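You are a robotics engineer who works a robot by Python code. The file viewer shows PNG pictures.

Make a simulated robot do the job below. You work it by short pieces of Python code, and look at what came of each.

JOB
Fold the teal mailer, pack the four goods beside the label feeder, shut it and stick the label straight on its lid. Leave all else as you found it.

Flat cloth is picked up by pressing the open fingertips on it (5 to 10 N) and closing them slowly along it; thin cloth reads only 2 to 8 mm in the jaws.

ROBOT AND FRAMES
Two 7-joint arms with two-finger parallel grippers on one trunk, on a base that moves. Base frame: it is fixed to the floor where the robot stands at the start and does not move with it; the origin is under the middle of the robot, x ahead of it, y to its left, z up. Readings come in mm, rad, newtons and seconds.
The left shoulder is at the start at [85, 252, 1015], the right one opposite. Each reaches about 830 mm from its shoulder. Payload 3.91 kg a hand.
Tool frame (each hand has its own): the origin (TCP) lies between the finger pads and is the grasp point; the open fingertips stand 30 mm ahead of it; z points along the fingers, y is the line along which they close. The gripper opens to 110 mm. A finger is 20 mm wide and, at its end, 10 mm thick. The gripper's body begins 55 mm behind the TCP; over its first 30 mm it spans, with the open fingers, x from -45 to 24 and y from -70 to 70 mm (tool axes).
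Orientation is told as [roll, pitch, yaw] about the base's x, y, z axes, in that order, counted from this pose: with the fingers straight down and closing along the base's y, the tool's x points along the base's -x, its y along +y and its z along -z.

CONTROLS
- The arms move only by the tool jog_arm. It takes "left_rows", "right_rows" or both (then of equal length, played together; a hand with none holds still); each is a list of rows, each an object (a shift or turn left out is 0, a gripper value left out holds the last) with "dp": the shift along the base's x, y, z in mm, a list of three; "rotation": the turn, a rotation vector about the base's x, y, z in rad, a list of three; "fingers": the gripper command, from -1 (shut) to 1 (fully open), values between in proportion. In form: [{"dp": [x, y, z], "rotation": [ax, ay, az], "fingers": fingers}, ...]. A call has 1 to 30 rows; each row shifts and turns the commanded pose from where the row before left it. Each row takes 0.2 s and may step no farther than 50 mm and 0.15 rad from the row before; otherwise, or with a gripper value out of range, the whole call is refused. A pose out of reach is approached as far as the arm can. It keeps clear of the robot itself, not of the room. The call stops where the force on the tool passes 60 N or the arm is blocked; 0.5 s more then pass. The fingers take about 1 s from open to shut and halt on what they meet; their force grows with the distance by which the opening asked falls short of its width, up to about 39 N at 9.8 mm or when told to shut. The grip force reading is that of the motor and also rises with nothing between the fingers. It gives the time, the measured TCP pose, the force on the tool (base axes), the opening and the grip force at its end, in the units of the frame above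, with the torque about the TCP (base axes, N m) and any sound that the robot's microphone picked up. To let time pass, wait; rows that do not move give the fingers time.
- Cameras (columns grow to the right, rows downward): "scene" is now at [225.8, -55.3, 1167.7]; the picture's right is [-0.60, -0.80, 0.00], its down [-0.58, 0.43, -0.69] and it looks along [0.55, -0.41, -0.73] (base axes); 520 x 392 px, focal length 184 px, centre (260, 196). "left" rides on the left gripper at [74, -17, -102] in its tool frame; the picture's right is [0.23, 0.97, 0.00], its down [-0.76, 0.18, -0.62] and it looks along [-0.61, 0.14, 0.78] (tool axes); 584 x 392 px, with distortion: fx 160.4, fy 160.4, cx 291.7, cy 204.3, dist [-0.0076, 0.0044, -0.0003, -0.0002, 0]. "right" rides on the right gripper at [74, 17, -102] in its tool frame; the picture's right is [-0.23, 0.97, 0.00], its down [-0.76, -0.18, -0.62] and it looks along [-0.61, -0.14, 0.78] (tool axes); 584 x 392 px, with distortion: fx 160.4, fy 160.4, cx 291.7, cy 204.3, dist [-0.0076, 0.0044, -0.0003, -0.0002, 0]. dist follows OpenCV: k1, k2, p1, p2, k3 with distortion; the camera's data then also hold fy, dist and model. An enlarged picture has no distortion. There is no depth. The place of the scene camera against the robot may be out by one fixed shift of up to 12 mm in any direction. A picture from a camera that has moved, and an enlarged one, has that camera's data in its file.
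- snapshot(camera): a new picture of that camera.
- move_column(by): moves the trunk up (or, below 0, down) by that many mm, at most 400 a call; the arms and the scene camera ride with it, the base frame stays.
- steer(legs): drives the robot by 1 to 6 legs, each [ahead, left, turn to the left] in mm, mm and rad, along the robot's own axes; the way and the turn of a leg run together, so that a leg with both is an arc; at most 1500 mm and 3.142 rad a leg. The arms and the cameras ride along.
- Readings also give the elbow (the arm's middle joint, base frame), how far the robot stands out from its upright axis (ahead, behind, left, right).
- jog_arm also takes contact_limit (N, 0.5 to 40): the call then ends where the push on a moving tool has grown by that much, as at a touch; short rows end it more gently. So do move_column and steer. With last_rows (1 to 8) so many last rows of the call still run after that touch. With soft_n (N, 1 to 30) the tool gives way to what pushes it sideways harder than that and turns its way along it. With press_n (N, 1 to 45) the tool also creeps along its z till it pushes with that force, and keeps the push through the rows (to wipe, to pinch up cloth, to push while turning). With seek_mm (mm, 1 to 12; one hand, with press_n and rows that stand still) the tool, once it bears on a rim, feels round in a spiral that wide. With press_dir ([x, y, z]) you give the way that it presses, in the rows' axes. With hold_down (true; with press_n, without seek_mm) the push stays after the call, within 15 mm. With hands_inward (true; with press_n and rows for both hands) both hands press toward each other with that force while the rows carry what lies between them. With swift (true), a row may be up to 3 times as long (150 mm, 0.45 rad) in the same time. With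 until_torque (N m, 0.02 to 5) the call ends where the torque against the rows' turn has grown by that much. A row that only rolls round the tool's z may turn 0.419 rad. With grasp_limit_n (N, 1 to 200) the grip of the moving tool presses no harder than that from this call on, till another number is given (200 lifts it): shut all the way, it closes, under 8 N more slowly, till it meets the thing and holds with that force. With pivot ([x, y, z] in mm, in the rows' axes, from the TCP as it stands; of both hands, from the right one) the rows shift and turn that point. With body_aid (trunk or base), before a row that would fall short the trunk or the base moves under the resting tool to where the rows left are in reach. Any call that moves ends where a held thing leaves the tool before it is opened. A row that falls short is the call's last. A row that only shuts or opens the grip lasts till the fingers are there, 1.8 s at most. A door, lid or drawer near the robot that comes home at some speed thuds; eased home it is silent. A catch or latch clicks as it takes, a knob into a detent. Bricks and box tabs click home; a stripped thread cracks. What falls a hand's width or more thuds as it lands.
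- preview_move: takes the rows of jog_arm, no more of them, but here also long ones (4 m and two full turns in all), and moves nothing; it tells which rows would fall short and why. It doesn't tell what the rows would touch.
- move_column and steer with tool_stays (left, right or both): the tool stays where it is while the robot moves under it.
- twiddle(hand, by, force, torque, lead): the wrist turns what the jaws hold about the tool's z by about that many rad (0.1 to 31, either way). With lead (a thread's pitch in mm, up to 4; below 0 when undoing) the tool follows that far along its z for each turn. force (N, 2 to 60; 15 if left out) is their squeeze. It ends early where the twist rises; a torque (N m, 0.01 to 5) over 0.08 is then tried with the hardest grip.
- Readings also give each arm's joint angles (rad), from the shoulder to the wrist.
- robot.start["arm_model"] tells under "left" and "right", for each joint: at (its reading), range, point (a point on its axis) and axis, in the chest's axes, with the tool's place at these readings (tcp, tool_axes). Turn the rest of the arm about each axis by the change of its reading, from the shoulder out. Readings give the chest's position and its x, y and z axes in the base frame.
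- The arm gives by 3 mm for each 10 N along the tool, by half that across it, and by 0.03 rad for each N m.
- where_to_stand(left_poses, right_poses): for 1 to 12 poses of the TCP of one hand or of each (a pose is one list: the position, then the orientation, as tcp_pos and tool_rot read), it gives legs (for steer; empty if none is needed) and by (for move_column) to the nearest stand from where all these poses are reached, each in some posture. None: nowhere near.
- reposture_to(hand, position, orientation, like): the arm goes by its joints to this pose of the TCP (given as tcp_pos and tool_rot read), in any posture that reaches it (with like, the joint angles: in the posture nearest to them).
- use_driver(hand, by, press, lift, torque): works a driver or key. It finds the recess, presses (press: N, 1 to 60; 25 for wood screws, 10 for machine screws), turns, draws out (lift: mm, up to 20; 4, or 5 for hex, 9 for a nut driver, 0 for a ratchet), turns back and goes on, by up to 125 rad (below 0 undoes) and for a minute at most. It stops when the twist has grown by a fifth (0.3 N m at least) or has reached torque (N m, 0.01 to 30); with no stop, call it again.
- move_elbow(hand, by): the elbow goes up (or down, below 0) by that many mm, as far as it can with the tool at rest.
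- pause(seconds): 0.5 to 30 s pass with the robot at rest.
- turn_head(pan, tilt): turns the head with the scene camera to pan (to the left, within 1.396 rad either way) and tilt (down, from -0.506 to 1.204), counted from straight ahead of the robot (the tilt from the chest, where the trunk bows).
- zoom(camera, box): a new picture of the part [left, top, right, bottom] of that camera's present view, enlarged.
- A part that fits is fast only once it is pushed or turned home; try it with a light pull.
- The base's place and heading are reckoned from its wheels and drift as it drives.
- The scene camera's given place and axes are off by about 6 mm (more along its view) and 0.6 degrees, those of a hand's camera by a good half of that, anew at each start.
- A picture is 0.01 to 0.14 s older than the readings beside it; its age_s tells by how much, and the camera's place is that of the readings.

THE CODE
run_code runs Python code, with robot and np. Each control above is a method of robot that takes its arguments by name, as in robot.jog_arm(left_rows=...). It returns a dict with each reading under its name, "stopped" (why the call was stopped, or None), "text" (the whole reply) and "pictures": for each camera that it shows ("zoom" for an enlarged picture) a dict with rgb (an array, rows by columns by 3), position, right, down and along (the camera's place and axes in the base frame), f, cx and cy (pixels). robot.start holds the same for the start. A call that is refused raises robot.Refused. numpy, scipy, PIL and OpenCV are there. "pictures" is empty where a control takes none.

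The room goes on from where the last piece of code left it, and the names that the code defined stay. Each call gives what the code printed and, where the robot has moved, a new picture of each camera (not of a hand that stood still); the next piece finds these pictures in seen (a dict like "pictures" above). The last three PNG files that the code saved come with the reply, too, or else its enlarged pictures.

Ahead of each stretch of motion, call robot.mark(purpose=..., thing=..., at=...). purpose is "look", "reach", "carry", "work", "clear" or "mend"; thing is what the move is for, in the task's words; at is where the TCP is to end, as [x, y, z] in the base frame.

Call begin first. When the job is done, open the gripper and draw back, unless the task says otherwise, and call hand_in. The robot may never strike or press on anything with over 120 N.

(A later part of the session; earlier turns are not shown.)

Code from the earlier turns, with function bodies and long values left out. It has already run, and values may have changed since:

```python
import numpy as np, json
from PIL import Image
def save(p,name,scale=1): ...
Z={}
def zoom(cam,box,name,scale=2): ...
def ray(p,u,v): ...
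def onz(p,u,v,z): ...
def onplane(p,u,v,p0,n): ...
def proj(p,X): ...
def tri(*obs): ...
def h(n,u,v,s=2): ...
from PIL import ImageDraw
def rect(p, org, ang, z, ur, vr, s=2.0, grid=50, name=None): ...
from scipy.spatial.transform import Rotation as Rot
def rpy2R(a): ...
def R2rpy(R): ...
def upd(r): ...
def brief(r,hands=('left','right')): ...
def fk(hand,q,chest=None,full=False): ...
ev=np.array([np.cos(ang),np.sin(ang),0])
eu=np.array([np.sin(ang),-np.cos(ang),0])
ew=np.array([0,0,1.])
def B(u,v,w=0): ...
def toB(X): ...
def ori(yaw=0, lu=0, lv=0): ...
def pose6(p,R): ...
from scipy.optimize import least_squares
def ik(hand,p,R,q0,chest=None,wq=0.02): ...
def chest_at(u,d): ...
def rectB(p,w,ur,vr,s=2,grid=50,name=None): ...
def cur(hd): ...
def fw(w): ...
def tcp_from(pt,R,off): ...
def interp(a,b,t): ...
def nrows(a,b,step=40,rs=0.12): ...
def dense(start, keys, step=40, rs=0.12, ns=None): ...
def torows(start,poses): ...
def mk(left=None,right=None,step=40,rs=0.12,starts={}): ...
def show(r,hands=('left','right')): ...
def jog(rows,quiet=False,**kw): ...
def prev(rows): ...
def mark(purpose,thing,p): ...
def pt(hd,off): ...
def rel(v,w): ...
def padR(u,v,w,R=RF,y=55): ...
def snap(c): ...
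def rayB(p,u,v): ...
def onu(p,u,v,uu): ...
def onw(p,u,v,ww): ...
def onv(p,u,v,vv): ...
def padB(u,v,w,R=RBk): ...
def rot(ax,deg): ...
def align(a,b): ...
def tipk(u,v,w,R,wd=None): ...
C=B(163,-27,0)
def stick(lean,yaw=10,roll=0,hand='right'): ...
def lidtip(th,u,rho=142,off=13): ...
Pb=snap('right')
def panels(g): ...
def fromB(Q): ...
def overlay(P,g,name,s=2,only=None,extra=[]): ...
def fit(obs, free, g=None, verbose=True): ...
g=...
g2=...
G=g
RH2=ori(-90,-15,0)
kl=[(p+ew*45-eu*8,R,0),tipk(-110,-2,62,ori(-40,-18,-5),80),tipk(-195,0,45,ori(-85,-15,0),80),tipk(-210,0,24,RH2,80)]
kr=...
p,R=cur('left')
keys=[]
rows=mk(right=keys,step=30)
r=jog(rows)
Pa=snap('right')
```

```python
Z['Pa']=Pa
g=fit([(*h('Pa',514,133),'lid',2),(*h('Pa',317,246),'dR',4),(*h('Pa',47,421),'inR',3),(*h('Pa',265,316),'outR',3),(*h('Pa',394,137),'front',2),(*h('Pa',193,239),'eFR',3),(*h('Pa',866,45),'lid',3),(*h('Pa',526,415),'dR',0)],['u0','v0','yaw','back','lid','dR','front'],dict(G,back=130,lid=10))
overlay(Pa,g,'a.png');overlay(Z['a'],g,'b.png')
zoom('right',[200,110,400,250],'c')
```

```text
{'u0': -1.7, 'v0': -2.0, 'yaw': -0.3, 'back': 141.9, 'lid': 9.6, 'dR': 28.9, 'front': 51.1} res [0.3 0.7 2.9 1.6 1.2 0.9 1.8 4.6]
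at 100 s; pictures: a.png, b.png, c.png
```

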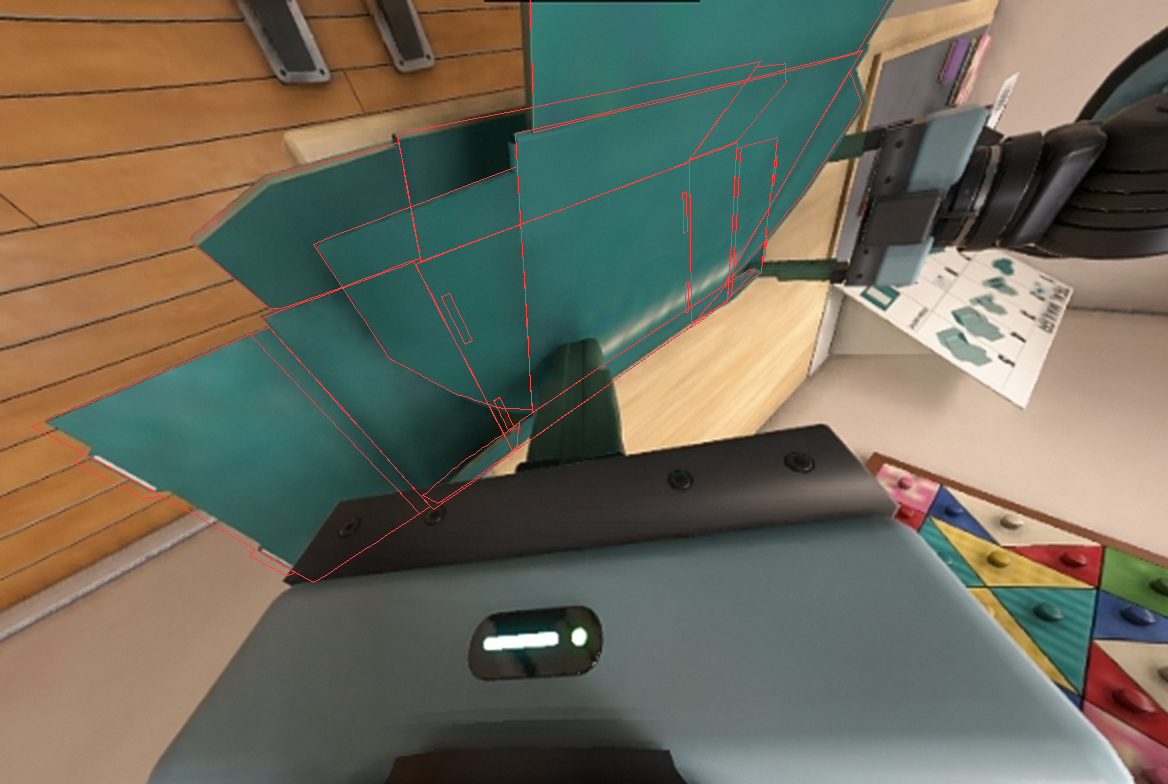

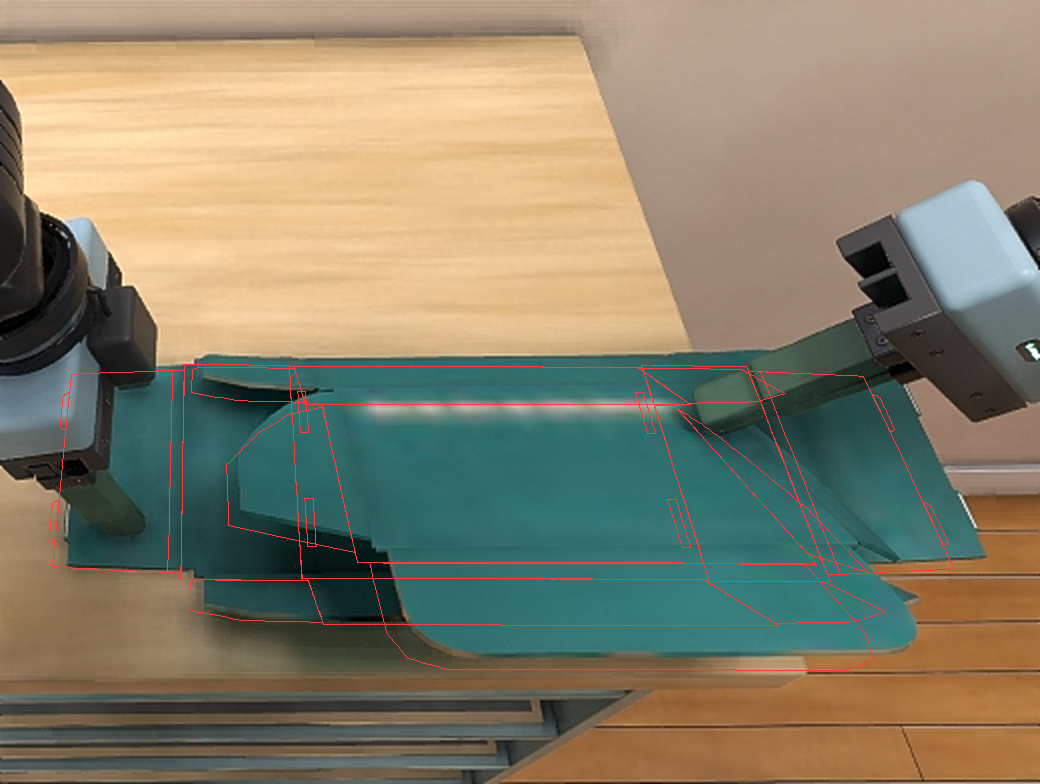

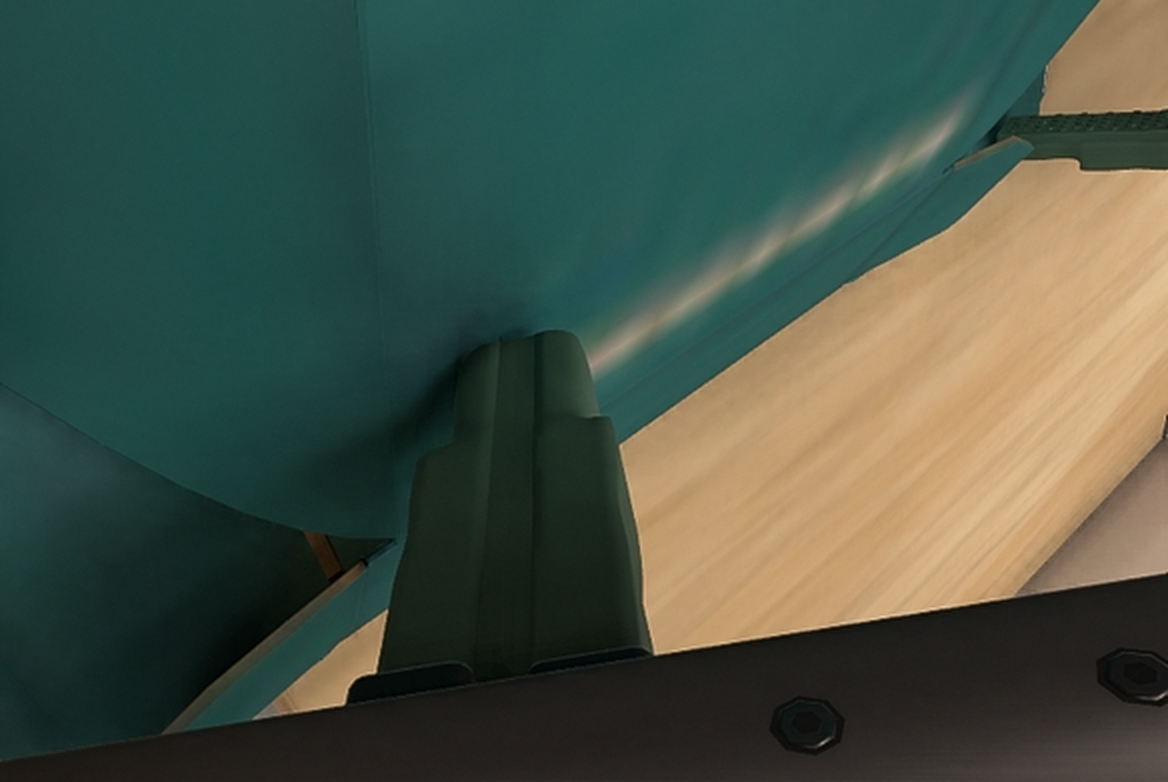

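```python
keys=[]
for th,rho,off in [(154,108,14),(159,106,13),(164,104,12),(168,102,11),(171,101,10),(174,100,9),(176.5,100,8),(179,100,8)]:
    keys.append(tipk(*lidtip(th,72,rho,off),stick(np.interp(th,[149,175],[40,30]),0,0)))
rows=mk(right=keys,step=30);prev(rows)
r=jog(rows,contact_limit=18);show(r,['left'])
zoom('scene',[220,120,430,280],'a')
Pa=snap('right');save(Pa,'b.png',2)
```

```text
{'right_rows': 8} every row is in reach
t 102.3 stopped: stopped in row 5 (right hand): the force on the tool changed by as much as was asked; the commanded pose now lies on the row's line, as far along as the tool got {}
  right tcpB [ 89.3 -29.2  69.4] tipB [ 72.4 -29.1  44.6] F_uvw [0.  2.4 4.9] T [ 0.02 -0.   -0.02] w 0.1 g 29.9 q [ 1.21  1.27 -0.97  2.15  1.74 -1.13  0.72]
  TEXT: ['left_still pressing with: 35', "right joints allow a turn about the tool's z of: [2.269, -3.665]", "stopped in row 5 (right hand): the force on the tool changed by as much as was asked; the commanded pose now lies on the row's line, as far along as the tool got"]
t 102.3 stopped: stopped in row 5 (right hand): the force on the tool changed by as much as was asked; the commanded pose now lies on the row's line, as far along as the tool got {}
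  left tcpB [-217.3    2.    33. ] tipB [-209.5    1.9    4. ] F_uvw [-2.7 -2.7 33.9] T [-0.71  0.14 -0.44] w 80.4 g 1.1 q [ 1.81  0.56 -1.66  1.98  1.39 -1.2  -0.15]
  TEXT: ['left_still pressing with: 35', "right joints allow a turn about the tool's z of: [2.269, -3.665]", "stopped in row 5 (right hand): the force on the tool changed by as much as was asked; the commanded pose now lies on the row's line, as far along as the tool got"]
at 102 s; pictures: scene, right, a.png, b.png
```

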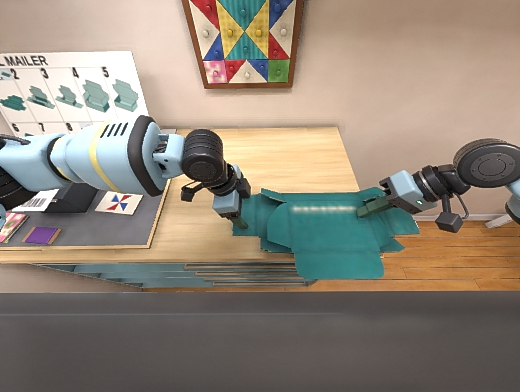

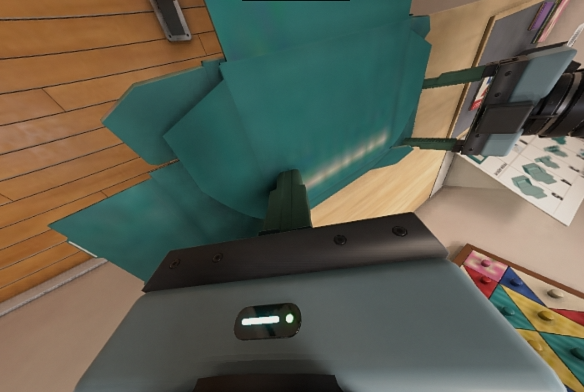

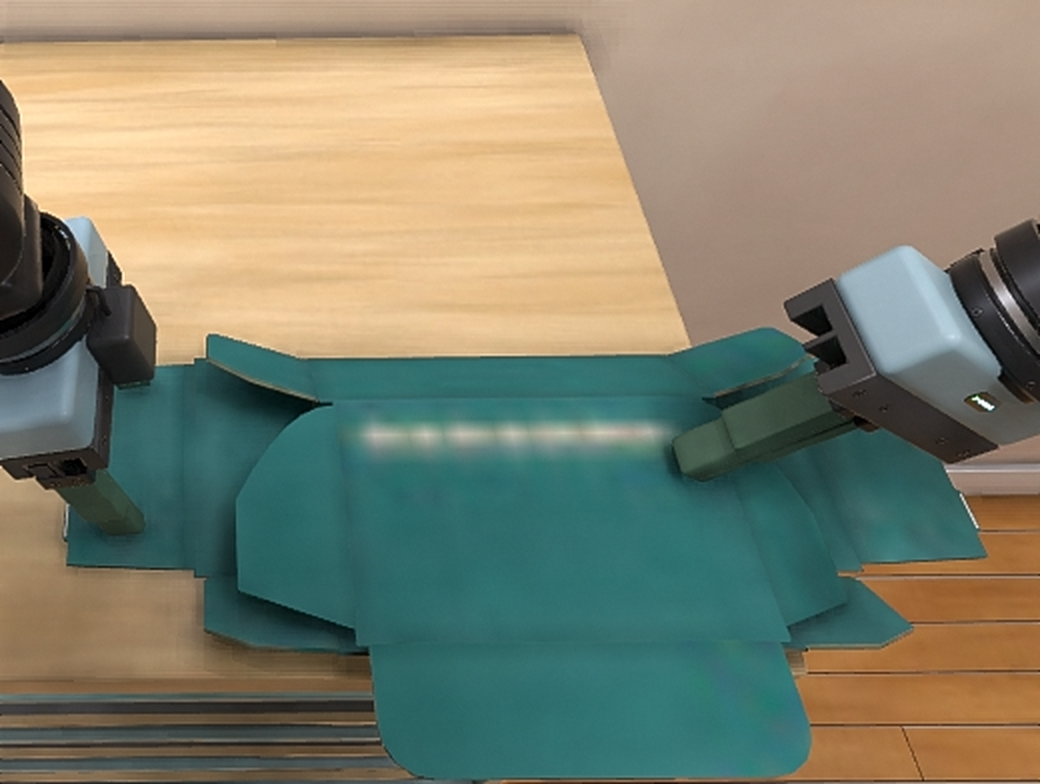

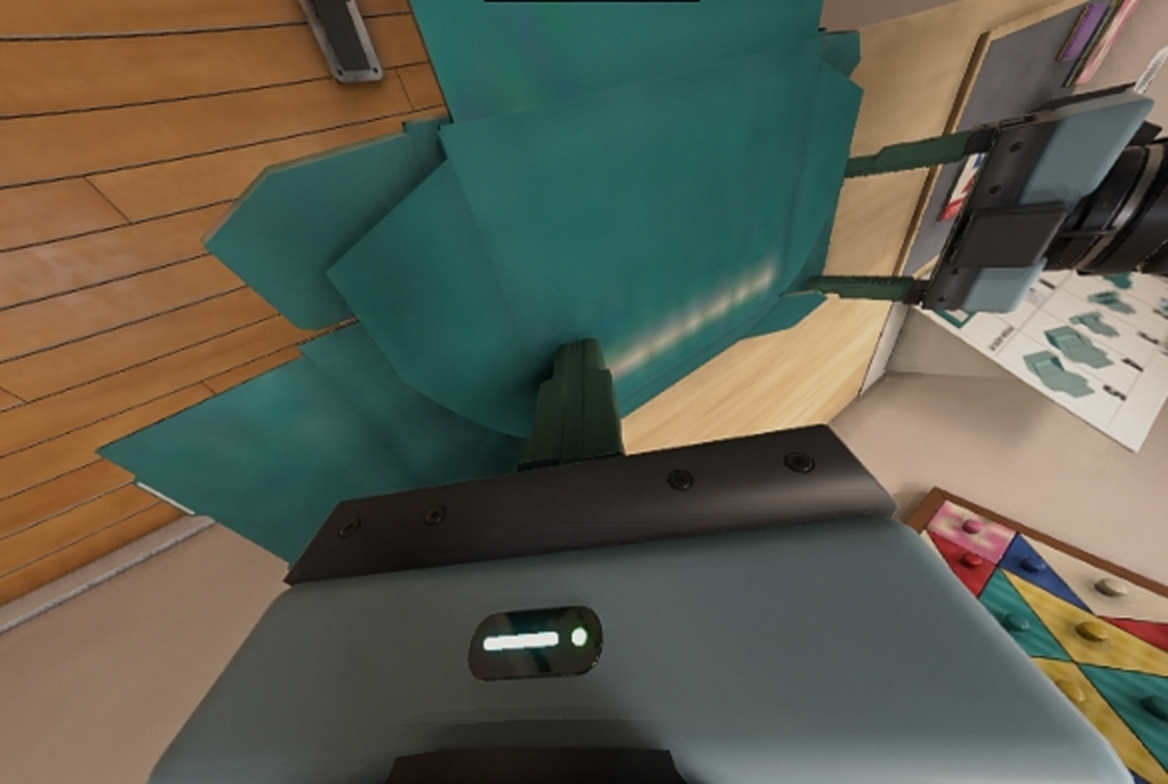

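```python
Z['Pa']=Pa
g=fit([(*h('Pa',440,127),'lid',2),(*h('Pa',327,272),'dR',4),(*h('Pa',406,385),'dR',3),(*h('Pa',97,451),'inR',3),(*h('Pa',299,349),'outR',3),(*h('Pa',403,123),'front',2),(*h('Pa',204,241),'eFR',3),(*h('Pa',822,55),'lid',3),(*h('Pa',862,90),'dL',4)],['u0','v0','yaw','back','lid','dR','front','AR','eFR'],dict(G,back=155,lid=5))
overlay(Pa,g,'a.png')
zoom('scene',[245,180,325,240],'c')
zoom('scene',[340,175,420,235],'d')
```

```text
{'u0': -1.2, 'v0': -1.7, 'yaw': -0.2, 'back': 146.1, 'lid': 31.6, 'dR': 21.2, 'front': 33.1, 'AR': -2.2, 'eFR': -3.5} res [2.1 0.4 0.4 0.1 0.3 0.2 0.8 3.4 2.5]
at 102 s; pictures: a.png, c.png, d.png
```

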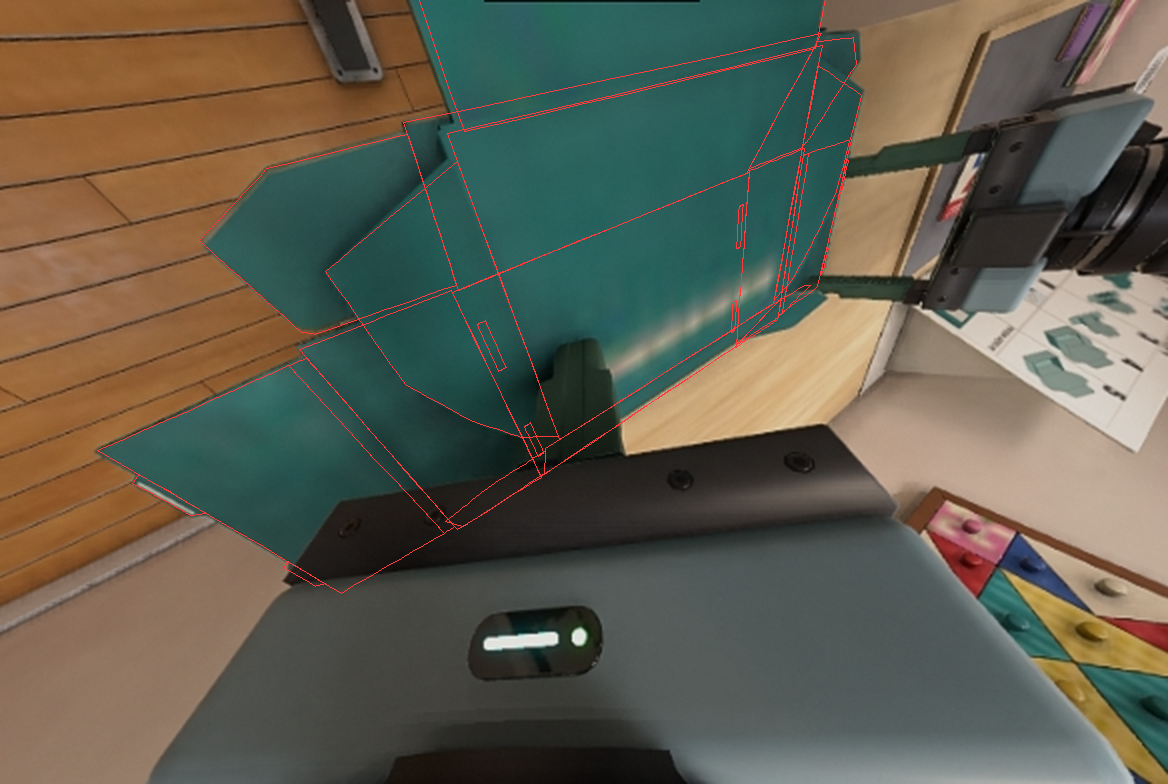

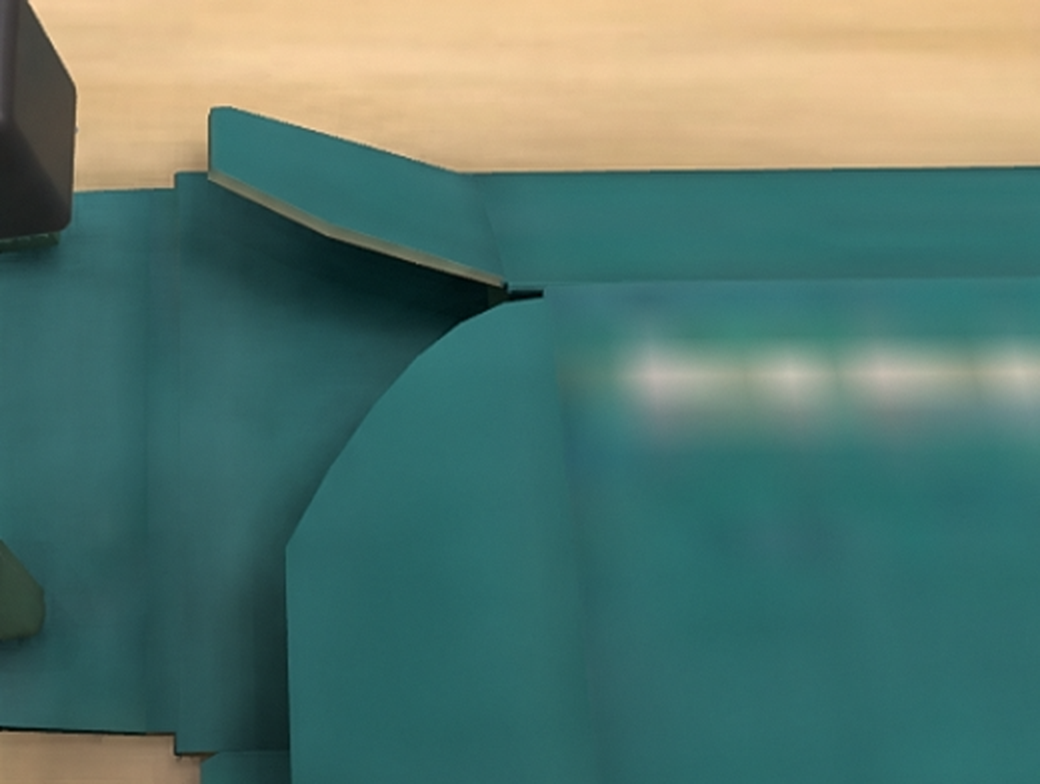

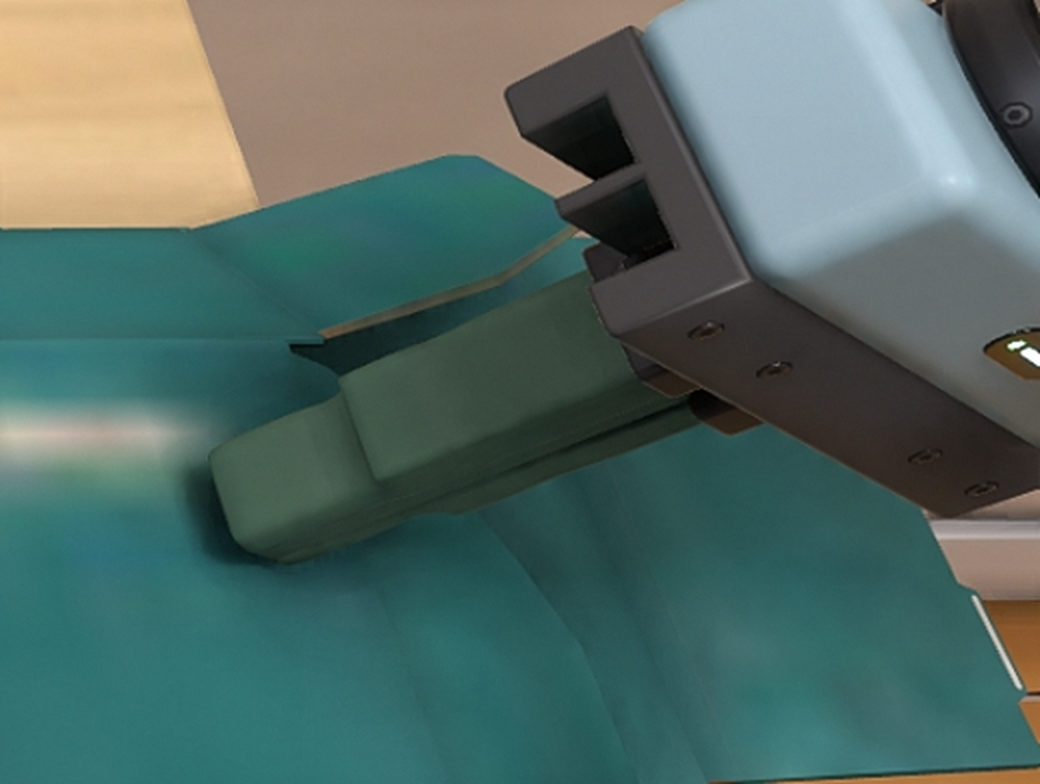

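```python
def pause(s,hd='right'):
    r=upd(robot.pause(seconds=s)); F=np.array(r.get(hd+'_mean force',r[hd+'_force'])); print(r['time_s'],hd,np.array([F@eu,F@ev,F[2]]).round(2)); return r
for s in (1.5,2,2,2): r=pause(s)
```

```text
103.8 right [0.43 2.2  5.34]
105.8 right [0.78 1.93 4.91]
107.8 right [0.8  1.84 4.97]
109.8 right [0.59 1.89 4.93]
at 110 s; pictures: scene
```

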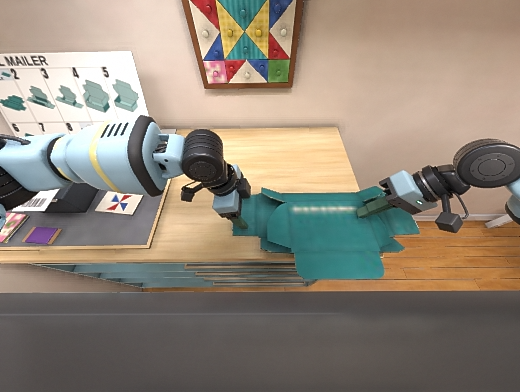

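```python
RS=stick(33,0,0)
keys=[tipk(72,-20,48,RS),tipk(70,-6,49,RS),tipk(68,8,47,RS)]
r=jog(mk(right=keys,step=15))
keys=[tipk(68,6,42,RS),tipk(68,4,37,RS),tipk(68,2.5,32,RS),tipk(68,1.5,27,RS),tipk(68,1,23,RS)]
r=jog(mk(right=keys,step=3),contact_limit=20)
zoom('scene',[220,120,430,280],'a')
Pa=snap('right');save(Pa,'b.png',2)
```

```text
t 110.7 stopped: None {}
  right tcpB [83.1  6.9 71.4] tipB [66.8  6.8 46.2] F_uvw [ 0.5 -3.8  5.8] T [-0.19  0.03  0.05] w 0.1 g 29.5 q [ 1.27  1.15 -0.97  2.03  1.72 -1.23  0.72]
  TEXT: ['left_still pressing with: 35', "right joints allow a turn about the tool's z of: [2.269, -3.665]"]
t 113.2 stopped: stopped in row 10 (right hand): the force on the tool changed by as much as was asked; the commanded pose now lies on the row's line, as far along as the tool got {}
  right tcpB [85.1  2.6 67.4] tipB [68.5  2.7 42.4] F_uvw [-2.  -2.   9.4] T [-0.08  0.11 -0.03] w 0.1 g 29.7 q [ 1.24  1.17 -0.96  2.04  1.72 -1.2   0.7 ]
  TEXT: ['left_still pressing with: 35', "right joints allow a turn about the tool's z of: [2.269, -3.665]", "stopped in row 10 (right hand): the force on the tool changed by as much as was asked; the commanded pose now lies on the row's line, as far along as the tool got"]
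at 113 s; pictures: scene, right, a.png, b.png
```

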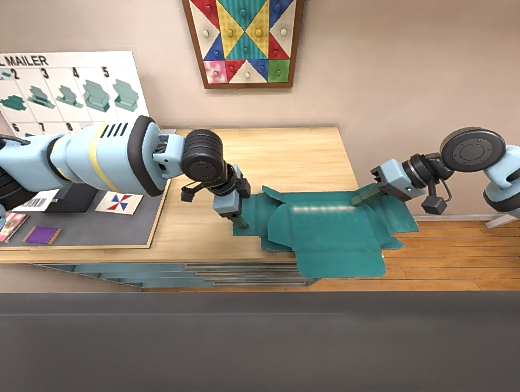

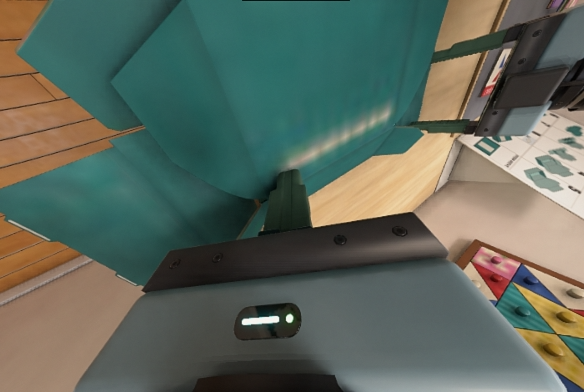

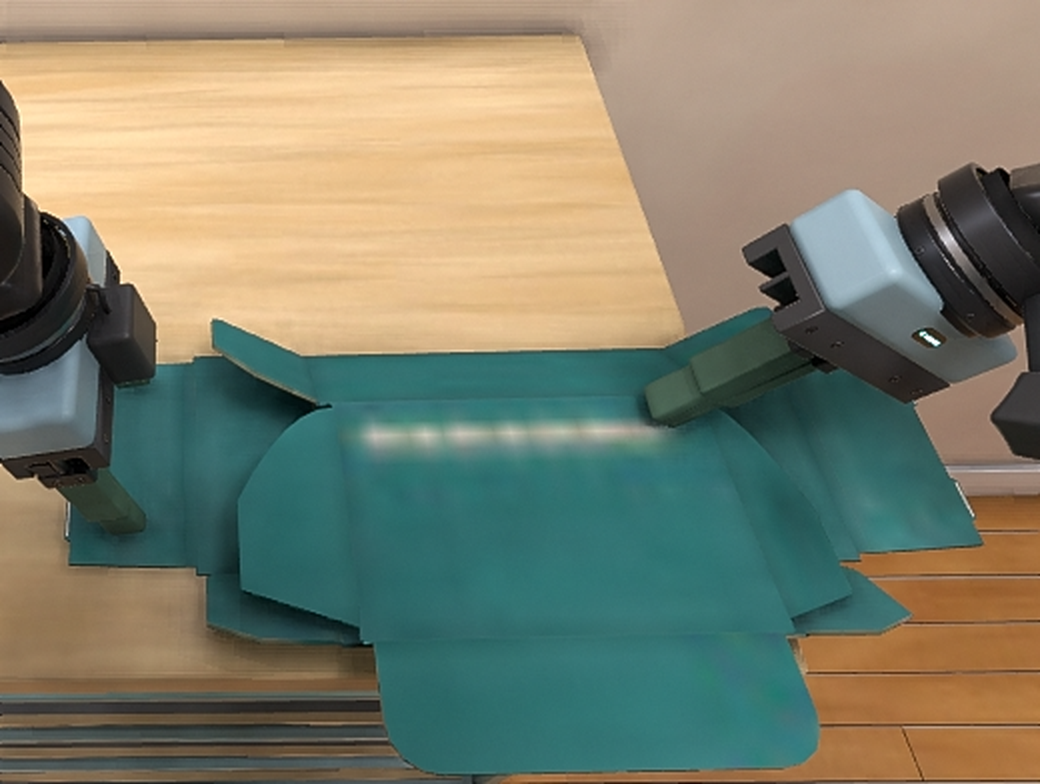

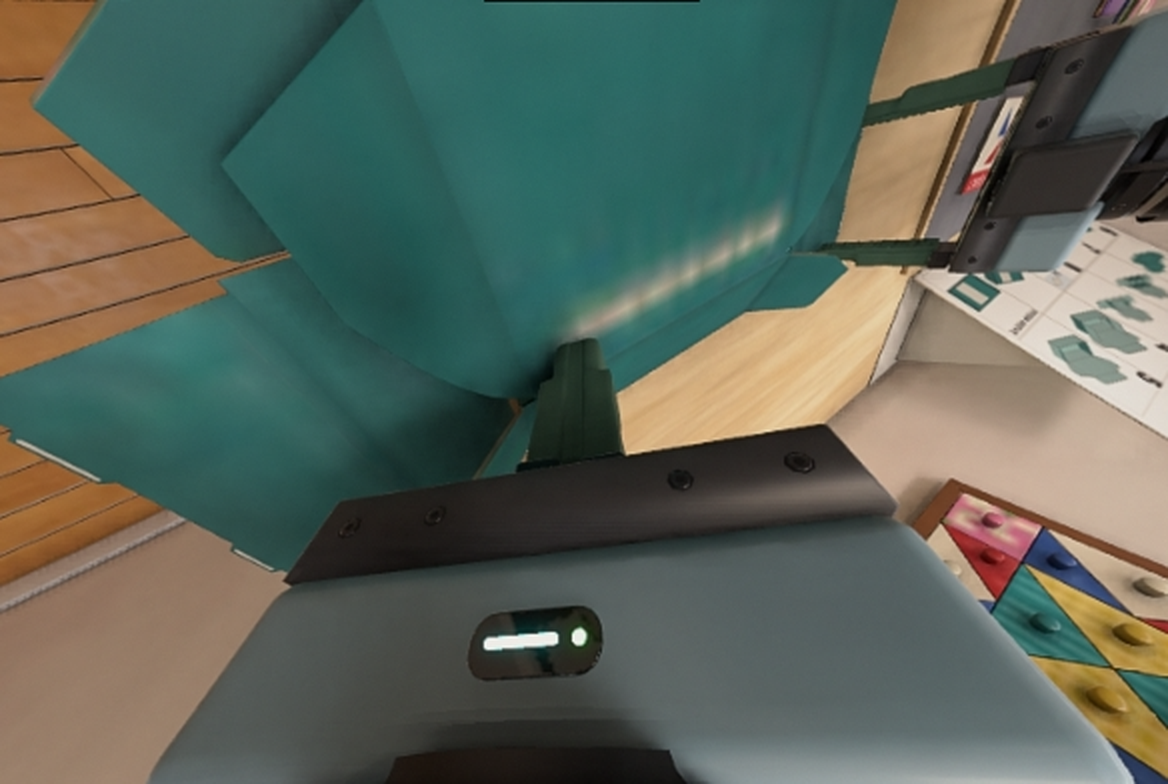

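```python
def lidpt(th,lid,s,off,u):
    t=np.radians(th); t2=np.radians(th+lid)
    return (u,67+64*np.cos(t)+s*np.cos(t2)+off*np.sin(t2),1+64*np.sin(t)+s*np.sin(t2)-off*np.cos(t2))
keys=[]
for th,ld,s,ln in [(141,24,14,36),(131,18,18,42),(119,18,22,48),(106,17,25,54),(93,16,28,58),(80,15,30,61),(68,14,30,62),(57,13,32,62)]:
    keys.append(tipk(*lidpt(th,ld,s,15,70),stick(ln,0,0)))
keys+=[tipk(125,132,92,stick(58,0,0)),tipk(178,110,100,stick(50,2,0))]
rows=mk(right=keys,step=30);prev(rows)
mark('clear','teal mailer, lid',keys[-1][0])
r=jog(rows)
zoom('scene',[225,70,435,270],'a')
Pa=snap('right');save(Pa,'b.png',2)
```

```text
{'right_rows': 12} every row is in reach
t 116.1 stopped: None {}
  right tcpB [202.1 110.5 114.9] tipB [179.3 111.3  95.4] F_uvw [0.6 1.  0.1] T [ 0.02  0.04 -0.04] w 0.1 g 29.7 q [ 1.36  1.07 -0.84  1.36  2.1  -1.47  0.2 ]
  TEXT: ['left_still pressing with: 35', "right joints allow a turn about the tool's z of: [2.967, -3.316]"]
at 116 s; pictures: scene, right, a.png, b.png
```

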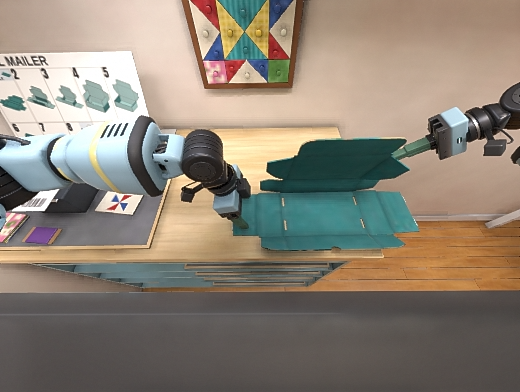

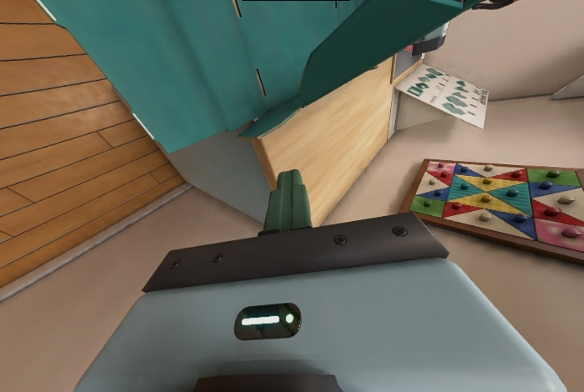

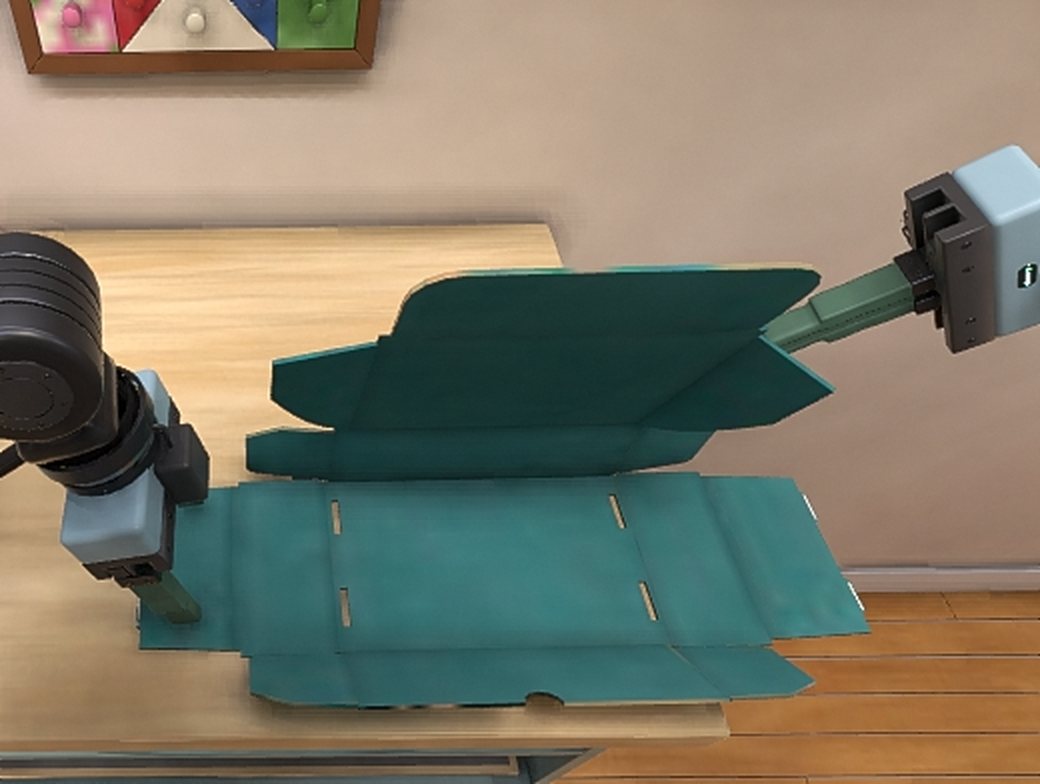

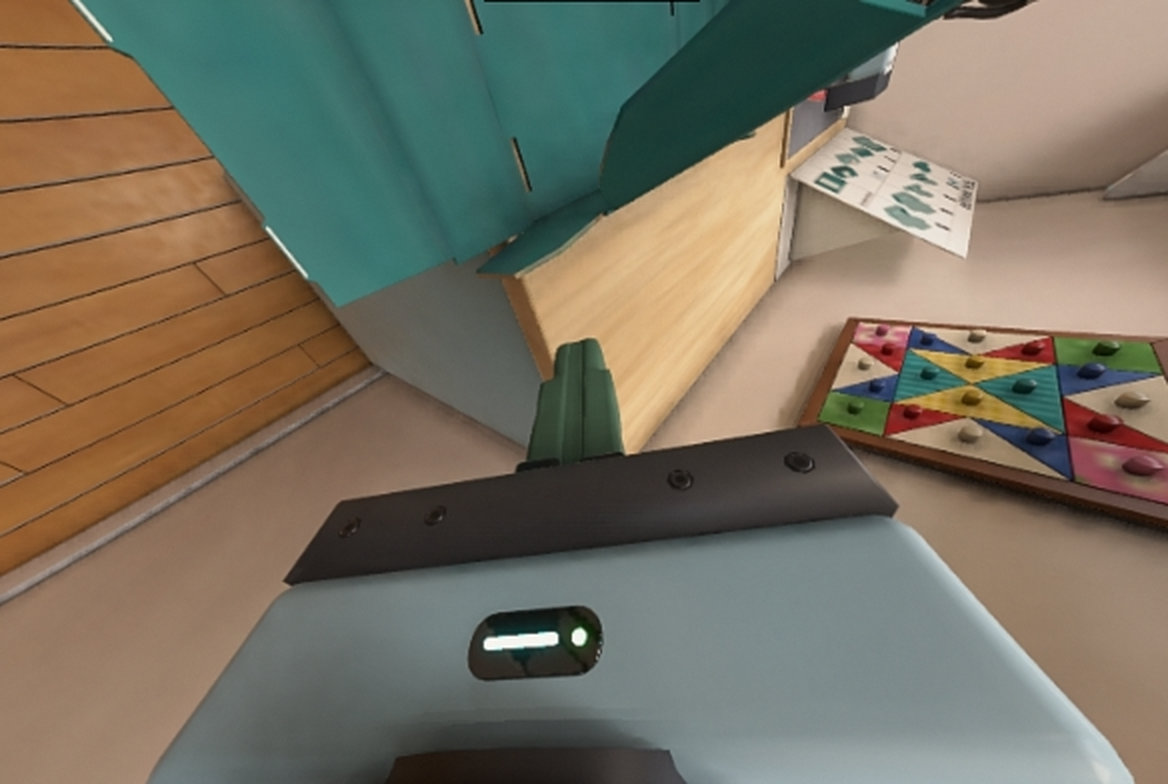

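```python
Z['Pa']=Pa
SC=np.zeros(6)
def cal(P,sc=None):
    sc=SC if sc is None else sc
    Q=dict(P); Rr=Rot.from_rotvec(sc[3:]).as_matrix()
    Q['position']=np.array(P['position'])+sc[:3]
    for k in('right','down','along'): Q[k]=Rr@np.array(P[k])
    return Q
def pnt(pn,k,i): return pn[k].mean(0) if i=='c' else pn[k][i]
def fit(obs,free,g=None,verbose=True,scobs=[],calib=False):
    global SC
    g=dict(g or G)
    def f(x):
        gg=dict(g,**dict(zip(free,x))); pn=panels(gg); res=[]
        sc=np.r_[x[-6:-3],x[-3:]/500] if calib else SC
        for P,u,v,k,i in list(obs)+[(cal(o[0],sc),)+tuple(o[1:]) for o in scobs]:
            o,d=ray(P,u,v); e=fromB(pnt(pn,k,i))-o; res+=list(e-d*(e@d))
        if calib: res+=list(x[-6:-3]/15)+list(x[-3:]/5)
        return np.array(res)
    s=least_squares(f,[g.get(k,0) for k in free]+([0]*6 if calib else [])); g.update({k:float(round(x,1)) for k,x in zip(free,s.x)})
    if calib: SC=np.r_[s.x[-6:-3],s.x[-3:]/500]; print('SC',SC.round(4))
    if verbose: print({k:g[k] for k in free},'res',np.linalg.norm(s.fun.reshape(-1,3),axis=1).round(1))
    return g
ro=[(*h('Pa',337,307),'inR',2),(*h('Pa',457,263),'outR',2),(*h('Pa',622,105),'dR',3),(*h('Pa',925,12),'dR',4),(*h('Pa',517,275),'eBR',3),(*h('Pa',604,213),'back',2),(*h('Pa',521,164),'slotRB','c')]
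so=[(*h('a',*xy),k,i) for xy,k,i in [((871,632),'inR',3),((794,478),'inR',2),((773,641),'outR',3),((699,473),'outR',2),((140,649),'inL',3),((241,656),'outL',3),((238,486),'outL',2),((336,516),'slotLB','c'),((345,607),'slotLF','c'),((617,511),'slotRB','c'),((648,600),'slotRF','c'),((379,336),'lid',3),((766,331),'lid',2),((835,391),'dR',4),((772,422),'dR',3),((272,362),'dL',4),((271,398),'dL',3),((247,437),'eBL',3),((815,684),'eFR',3),((250,692),'eFL',3)]]
G=fit(ro,['u0','v0','yaw','back','lid','dR','dL','front','AR','eBR','eBL'],dict(G,back=80,lid=15,front=45),scobs=so,calib=True)
overlay(Pa,G,'a2.png');overlay(cal(Z['a']),G,'b.png')
```

```text
SC [ 2.06632e+01 -6.14540e+00  6.47200e+00  3.22000e-02  3.47000e-02
 -1.01000e-02]
{'u0': -1.3, 'v0': 2.3, 'yaw': -0.1, 'back': 96.2, 'lid': 4.1, 'dR': 21.3, 'dL': -1.9, 'front': 45.1, 'AR': 1.9, 'eBR': -11.5, 'eBL': -13.5} res [ 2.9  2.4  7.9 20.3  0.1  4.3  2.8  1.3  2.6  5.3  1.4  0.7  1.6  3.2
  2.3  1.4  2.1  3.9  0.9  3.3  5.1  2.2  1.9  1.9  0.7  2.3  0.4  1.5
  4.8]
at 116 s; pictures: a2.png, b.png
```

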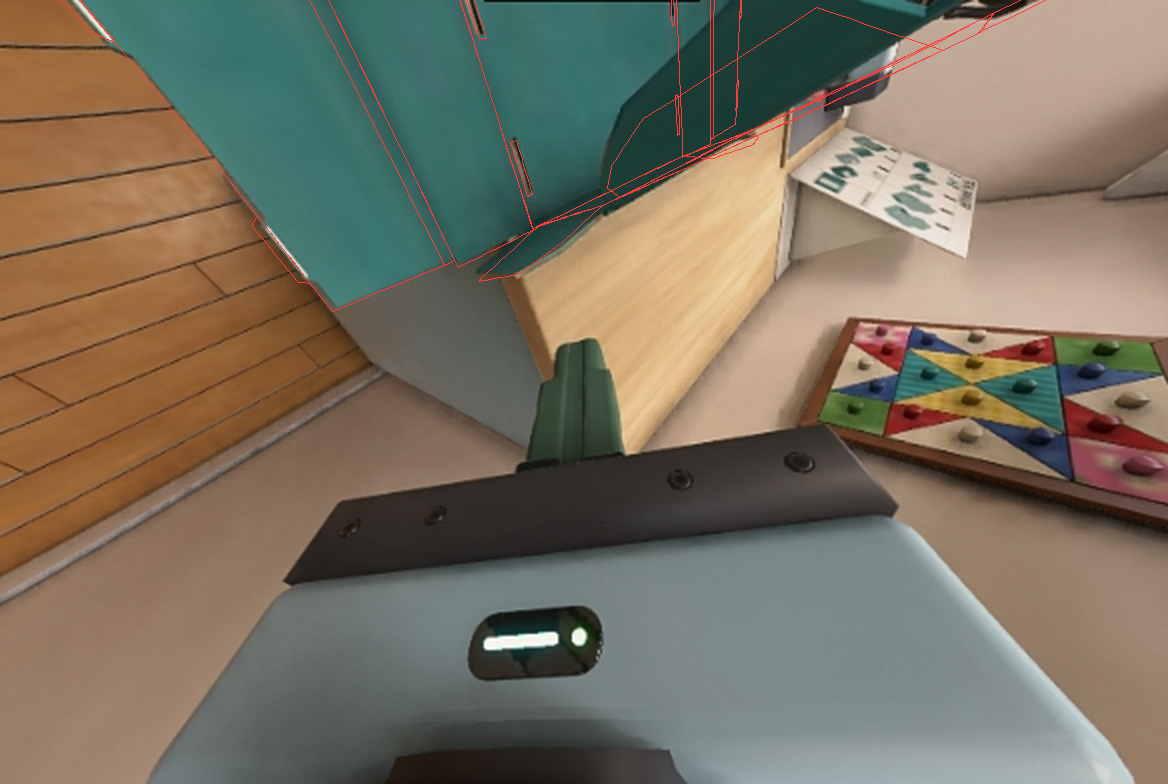

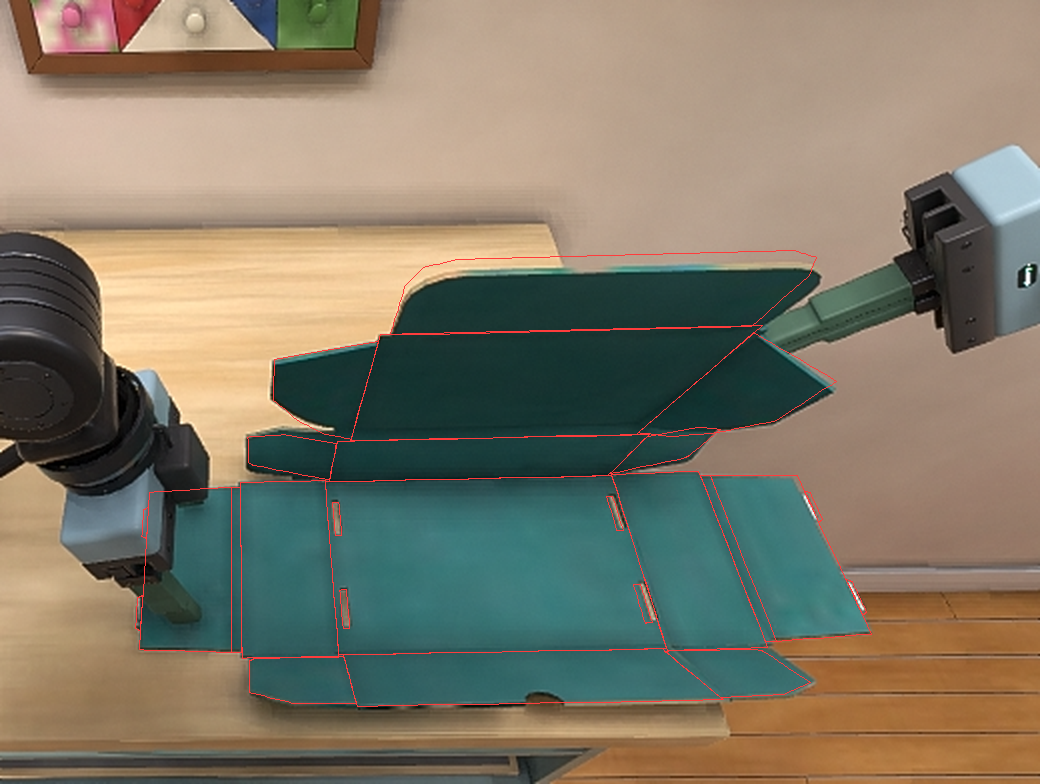

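```python
ro[3]=(*h('Pa',925,12),'dR',5)
G=fit(ro,['u0','v0','yaw','back','lid','dR','dL','front','AR','eBR','eBL'],dict(G,back=88,lid=15,front=45),scobs=so,calib=True)
overlay(Pa,G,'a2.png');overlay(cal(Z['a']),G,'b.png')
```

```text
SC [-1.8741e+00 -2.6105e+00 -7.6478e+00  2.0300e-02 -2.4000e-03  1.8000e-03]
{'u0': -1.1, 'v0': -1.6, 'yaw': 0.8, 'back': 89.8, 'lid': 17.9, 'dR': 26.3, 'dL': 0.1, 'front': 40.1, 'AR': -0.0, 'eBR': -8.2, 'eBL': -8.0} res [2.8 1.  3.1 3.4 0.2 2.8 0.4 1.4 0.6 2.7 1.3 1.9 0.4 3.  1.5 0.4 0.6 0.9
 1.8 1.3 1.2 0.7 1.4 1.1 1.1 1.6 1.4 0.6 2.1]
at 116 s; pictures: a2.png, b.png
```

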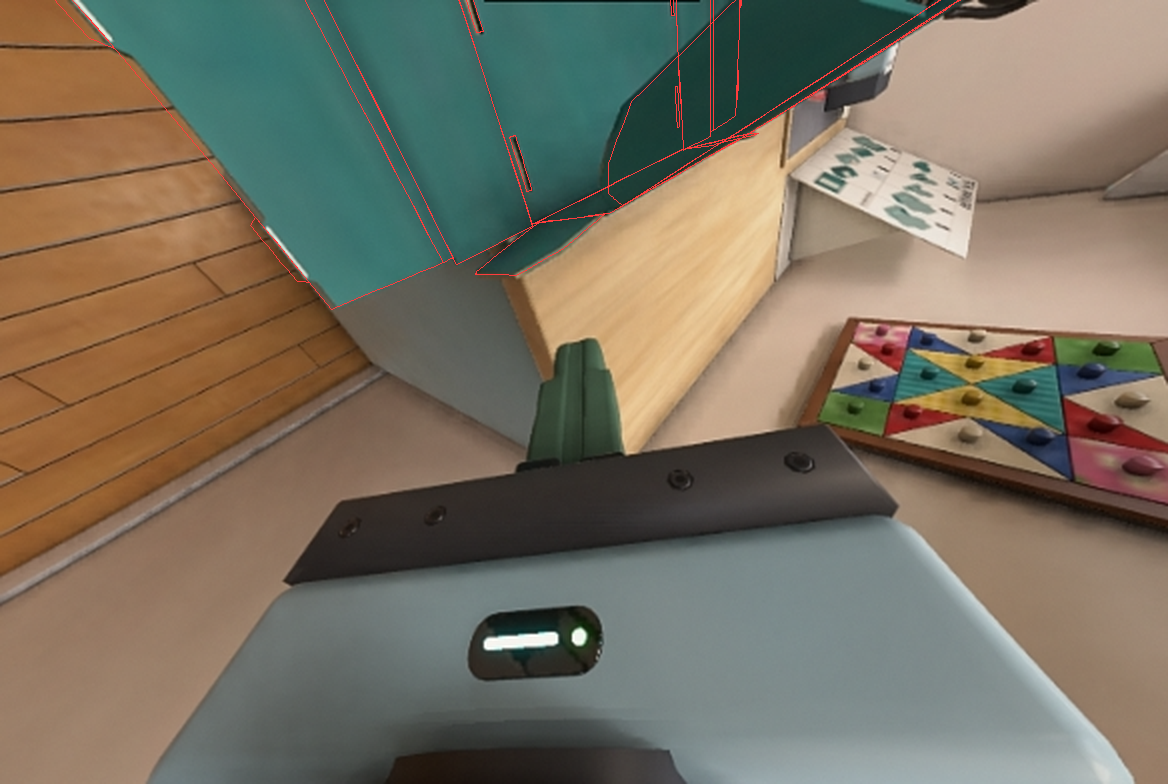

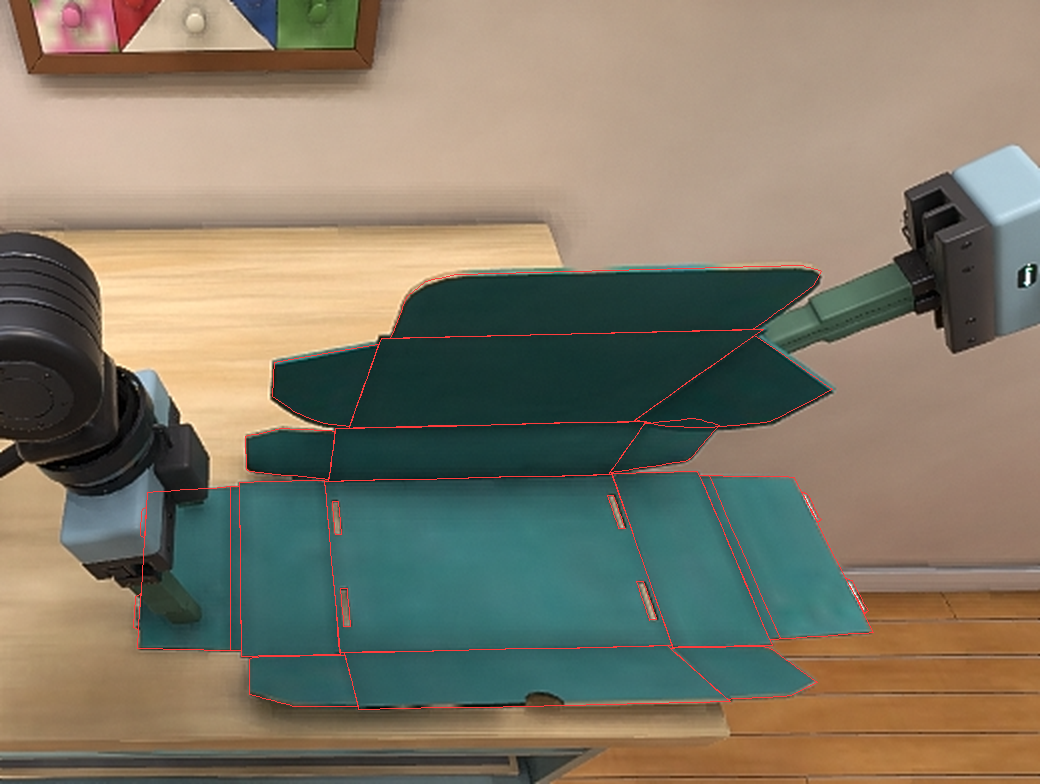

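```python
def fk_(u,v,w,R,wd=95): return (tcp_from(B(u,v,w),R,[0,-wd/2,30]),R,wd)
def supp(psi): return np.interp(psi,[-35,-15,0,20,45,60],[12.8,11.5,10,9.4,7.1,5])
Rin=stick(80,-6,56)
print(Rin[:,1]@np.c_[eu,ev,ew], toB(fk_(87,86,52,Rin)[0]+Rin@np.array([74,17,-102])))
kin=[fk_(186,108,70,stick(64,-2,28)),fk_(180,92,54,Rin),fk_(130,88,53,Rin),fk_(87,82,52,Rin)]
kb=[]
for psi in [52,46,39,32,25,18,11,4,-3,-10,-16,-22,-28,-33]:
    kb.append(fk_(87,66.5+supp(psi),52,stick(np.interp(psi,[-33,56],[90,80]),np.interp(psi,[-33,56],[-12,-6]),psi)))
rows=mk(right=kin+kb,step=35,rs=0.14);prev(rows)
mark('reach','teal mailer, lid hinge',kin[-1][0])
r=jog(mk(right=kin,step=30,rs=0.13))
print(pt('right',[0,-47.5,30]),pt('right',[0,47.5,30]))
```

```text
[-0.00991287 -0.83464603  0.55069751] [230.56328104   5.71343265  50.02479409]
{'right_rows': 28} every row is in reach
t 119.8 stopped: None {}
  right tcpB [115.4  45.1  81.7] tipB [86.  41.9 76.5] F_uvw [ 0.5 -0.2 -0.1] T [ 0.02 -0.    0.  ] w 94.9 g 0.1 q [ 0.92  0.94 -0.58  1.47  2.43 -1.44 -0.99]
  TEXT: ['left_still pressing with: 35', "right joints allow a turn about the tool's z of: [4.189, -2.269]"]
[86.4 81.4 50.1] [ 85.7   2.4 102.8]
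at 120 s; pictures: scene, right
```

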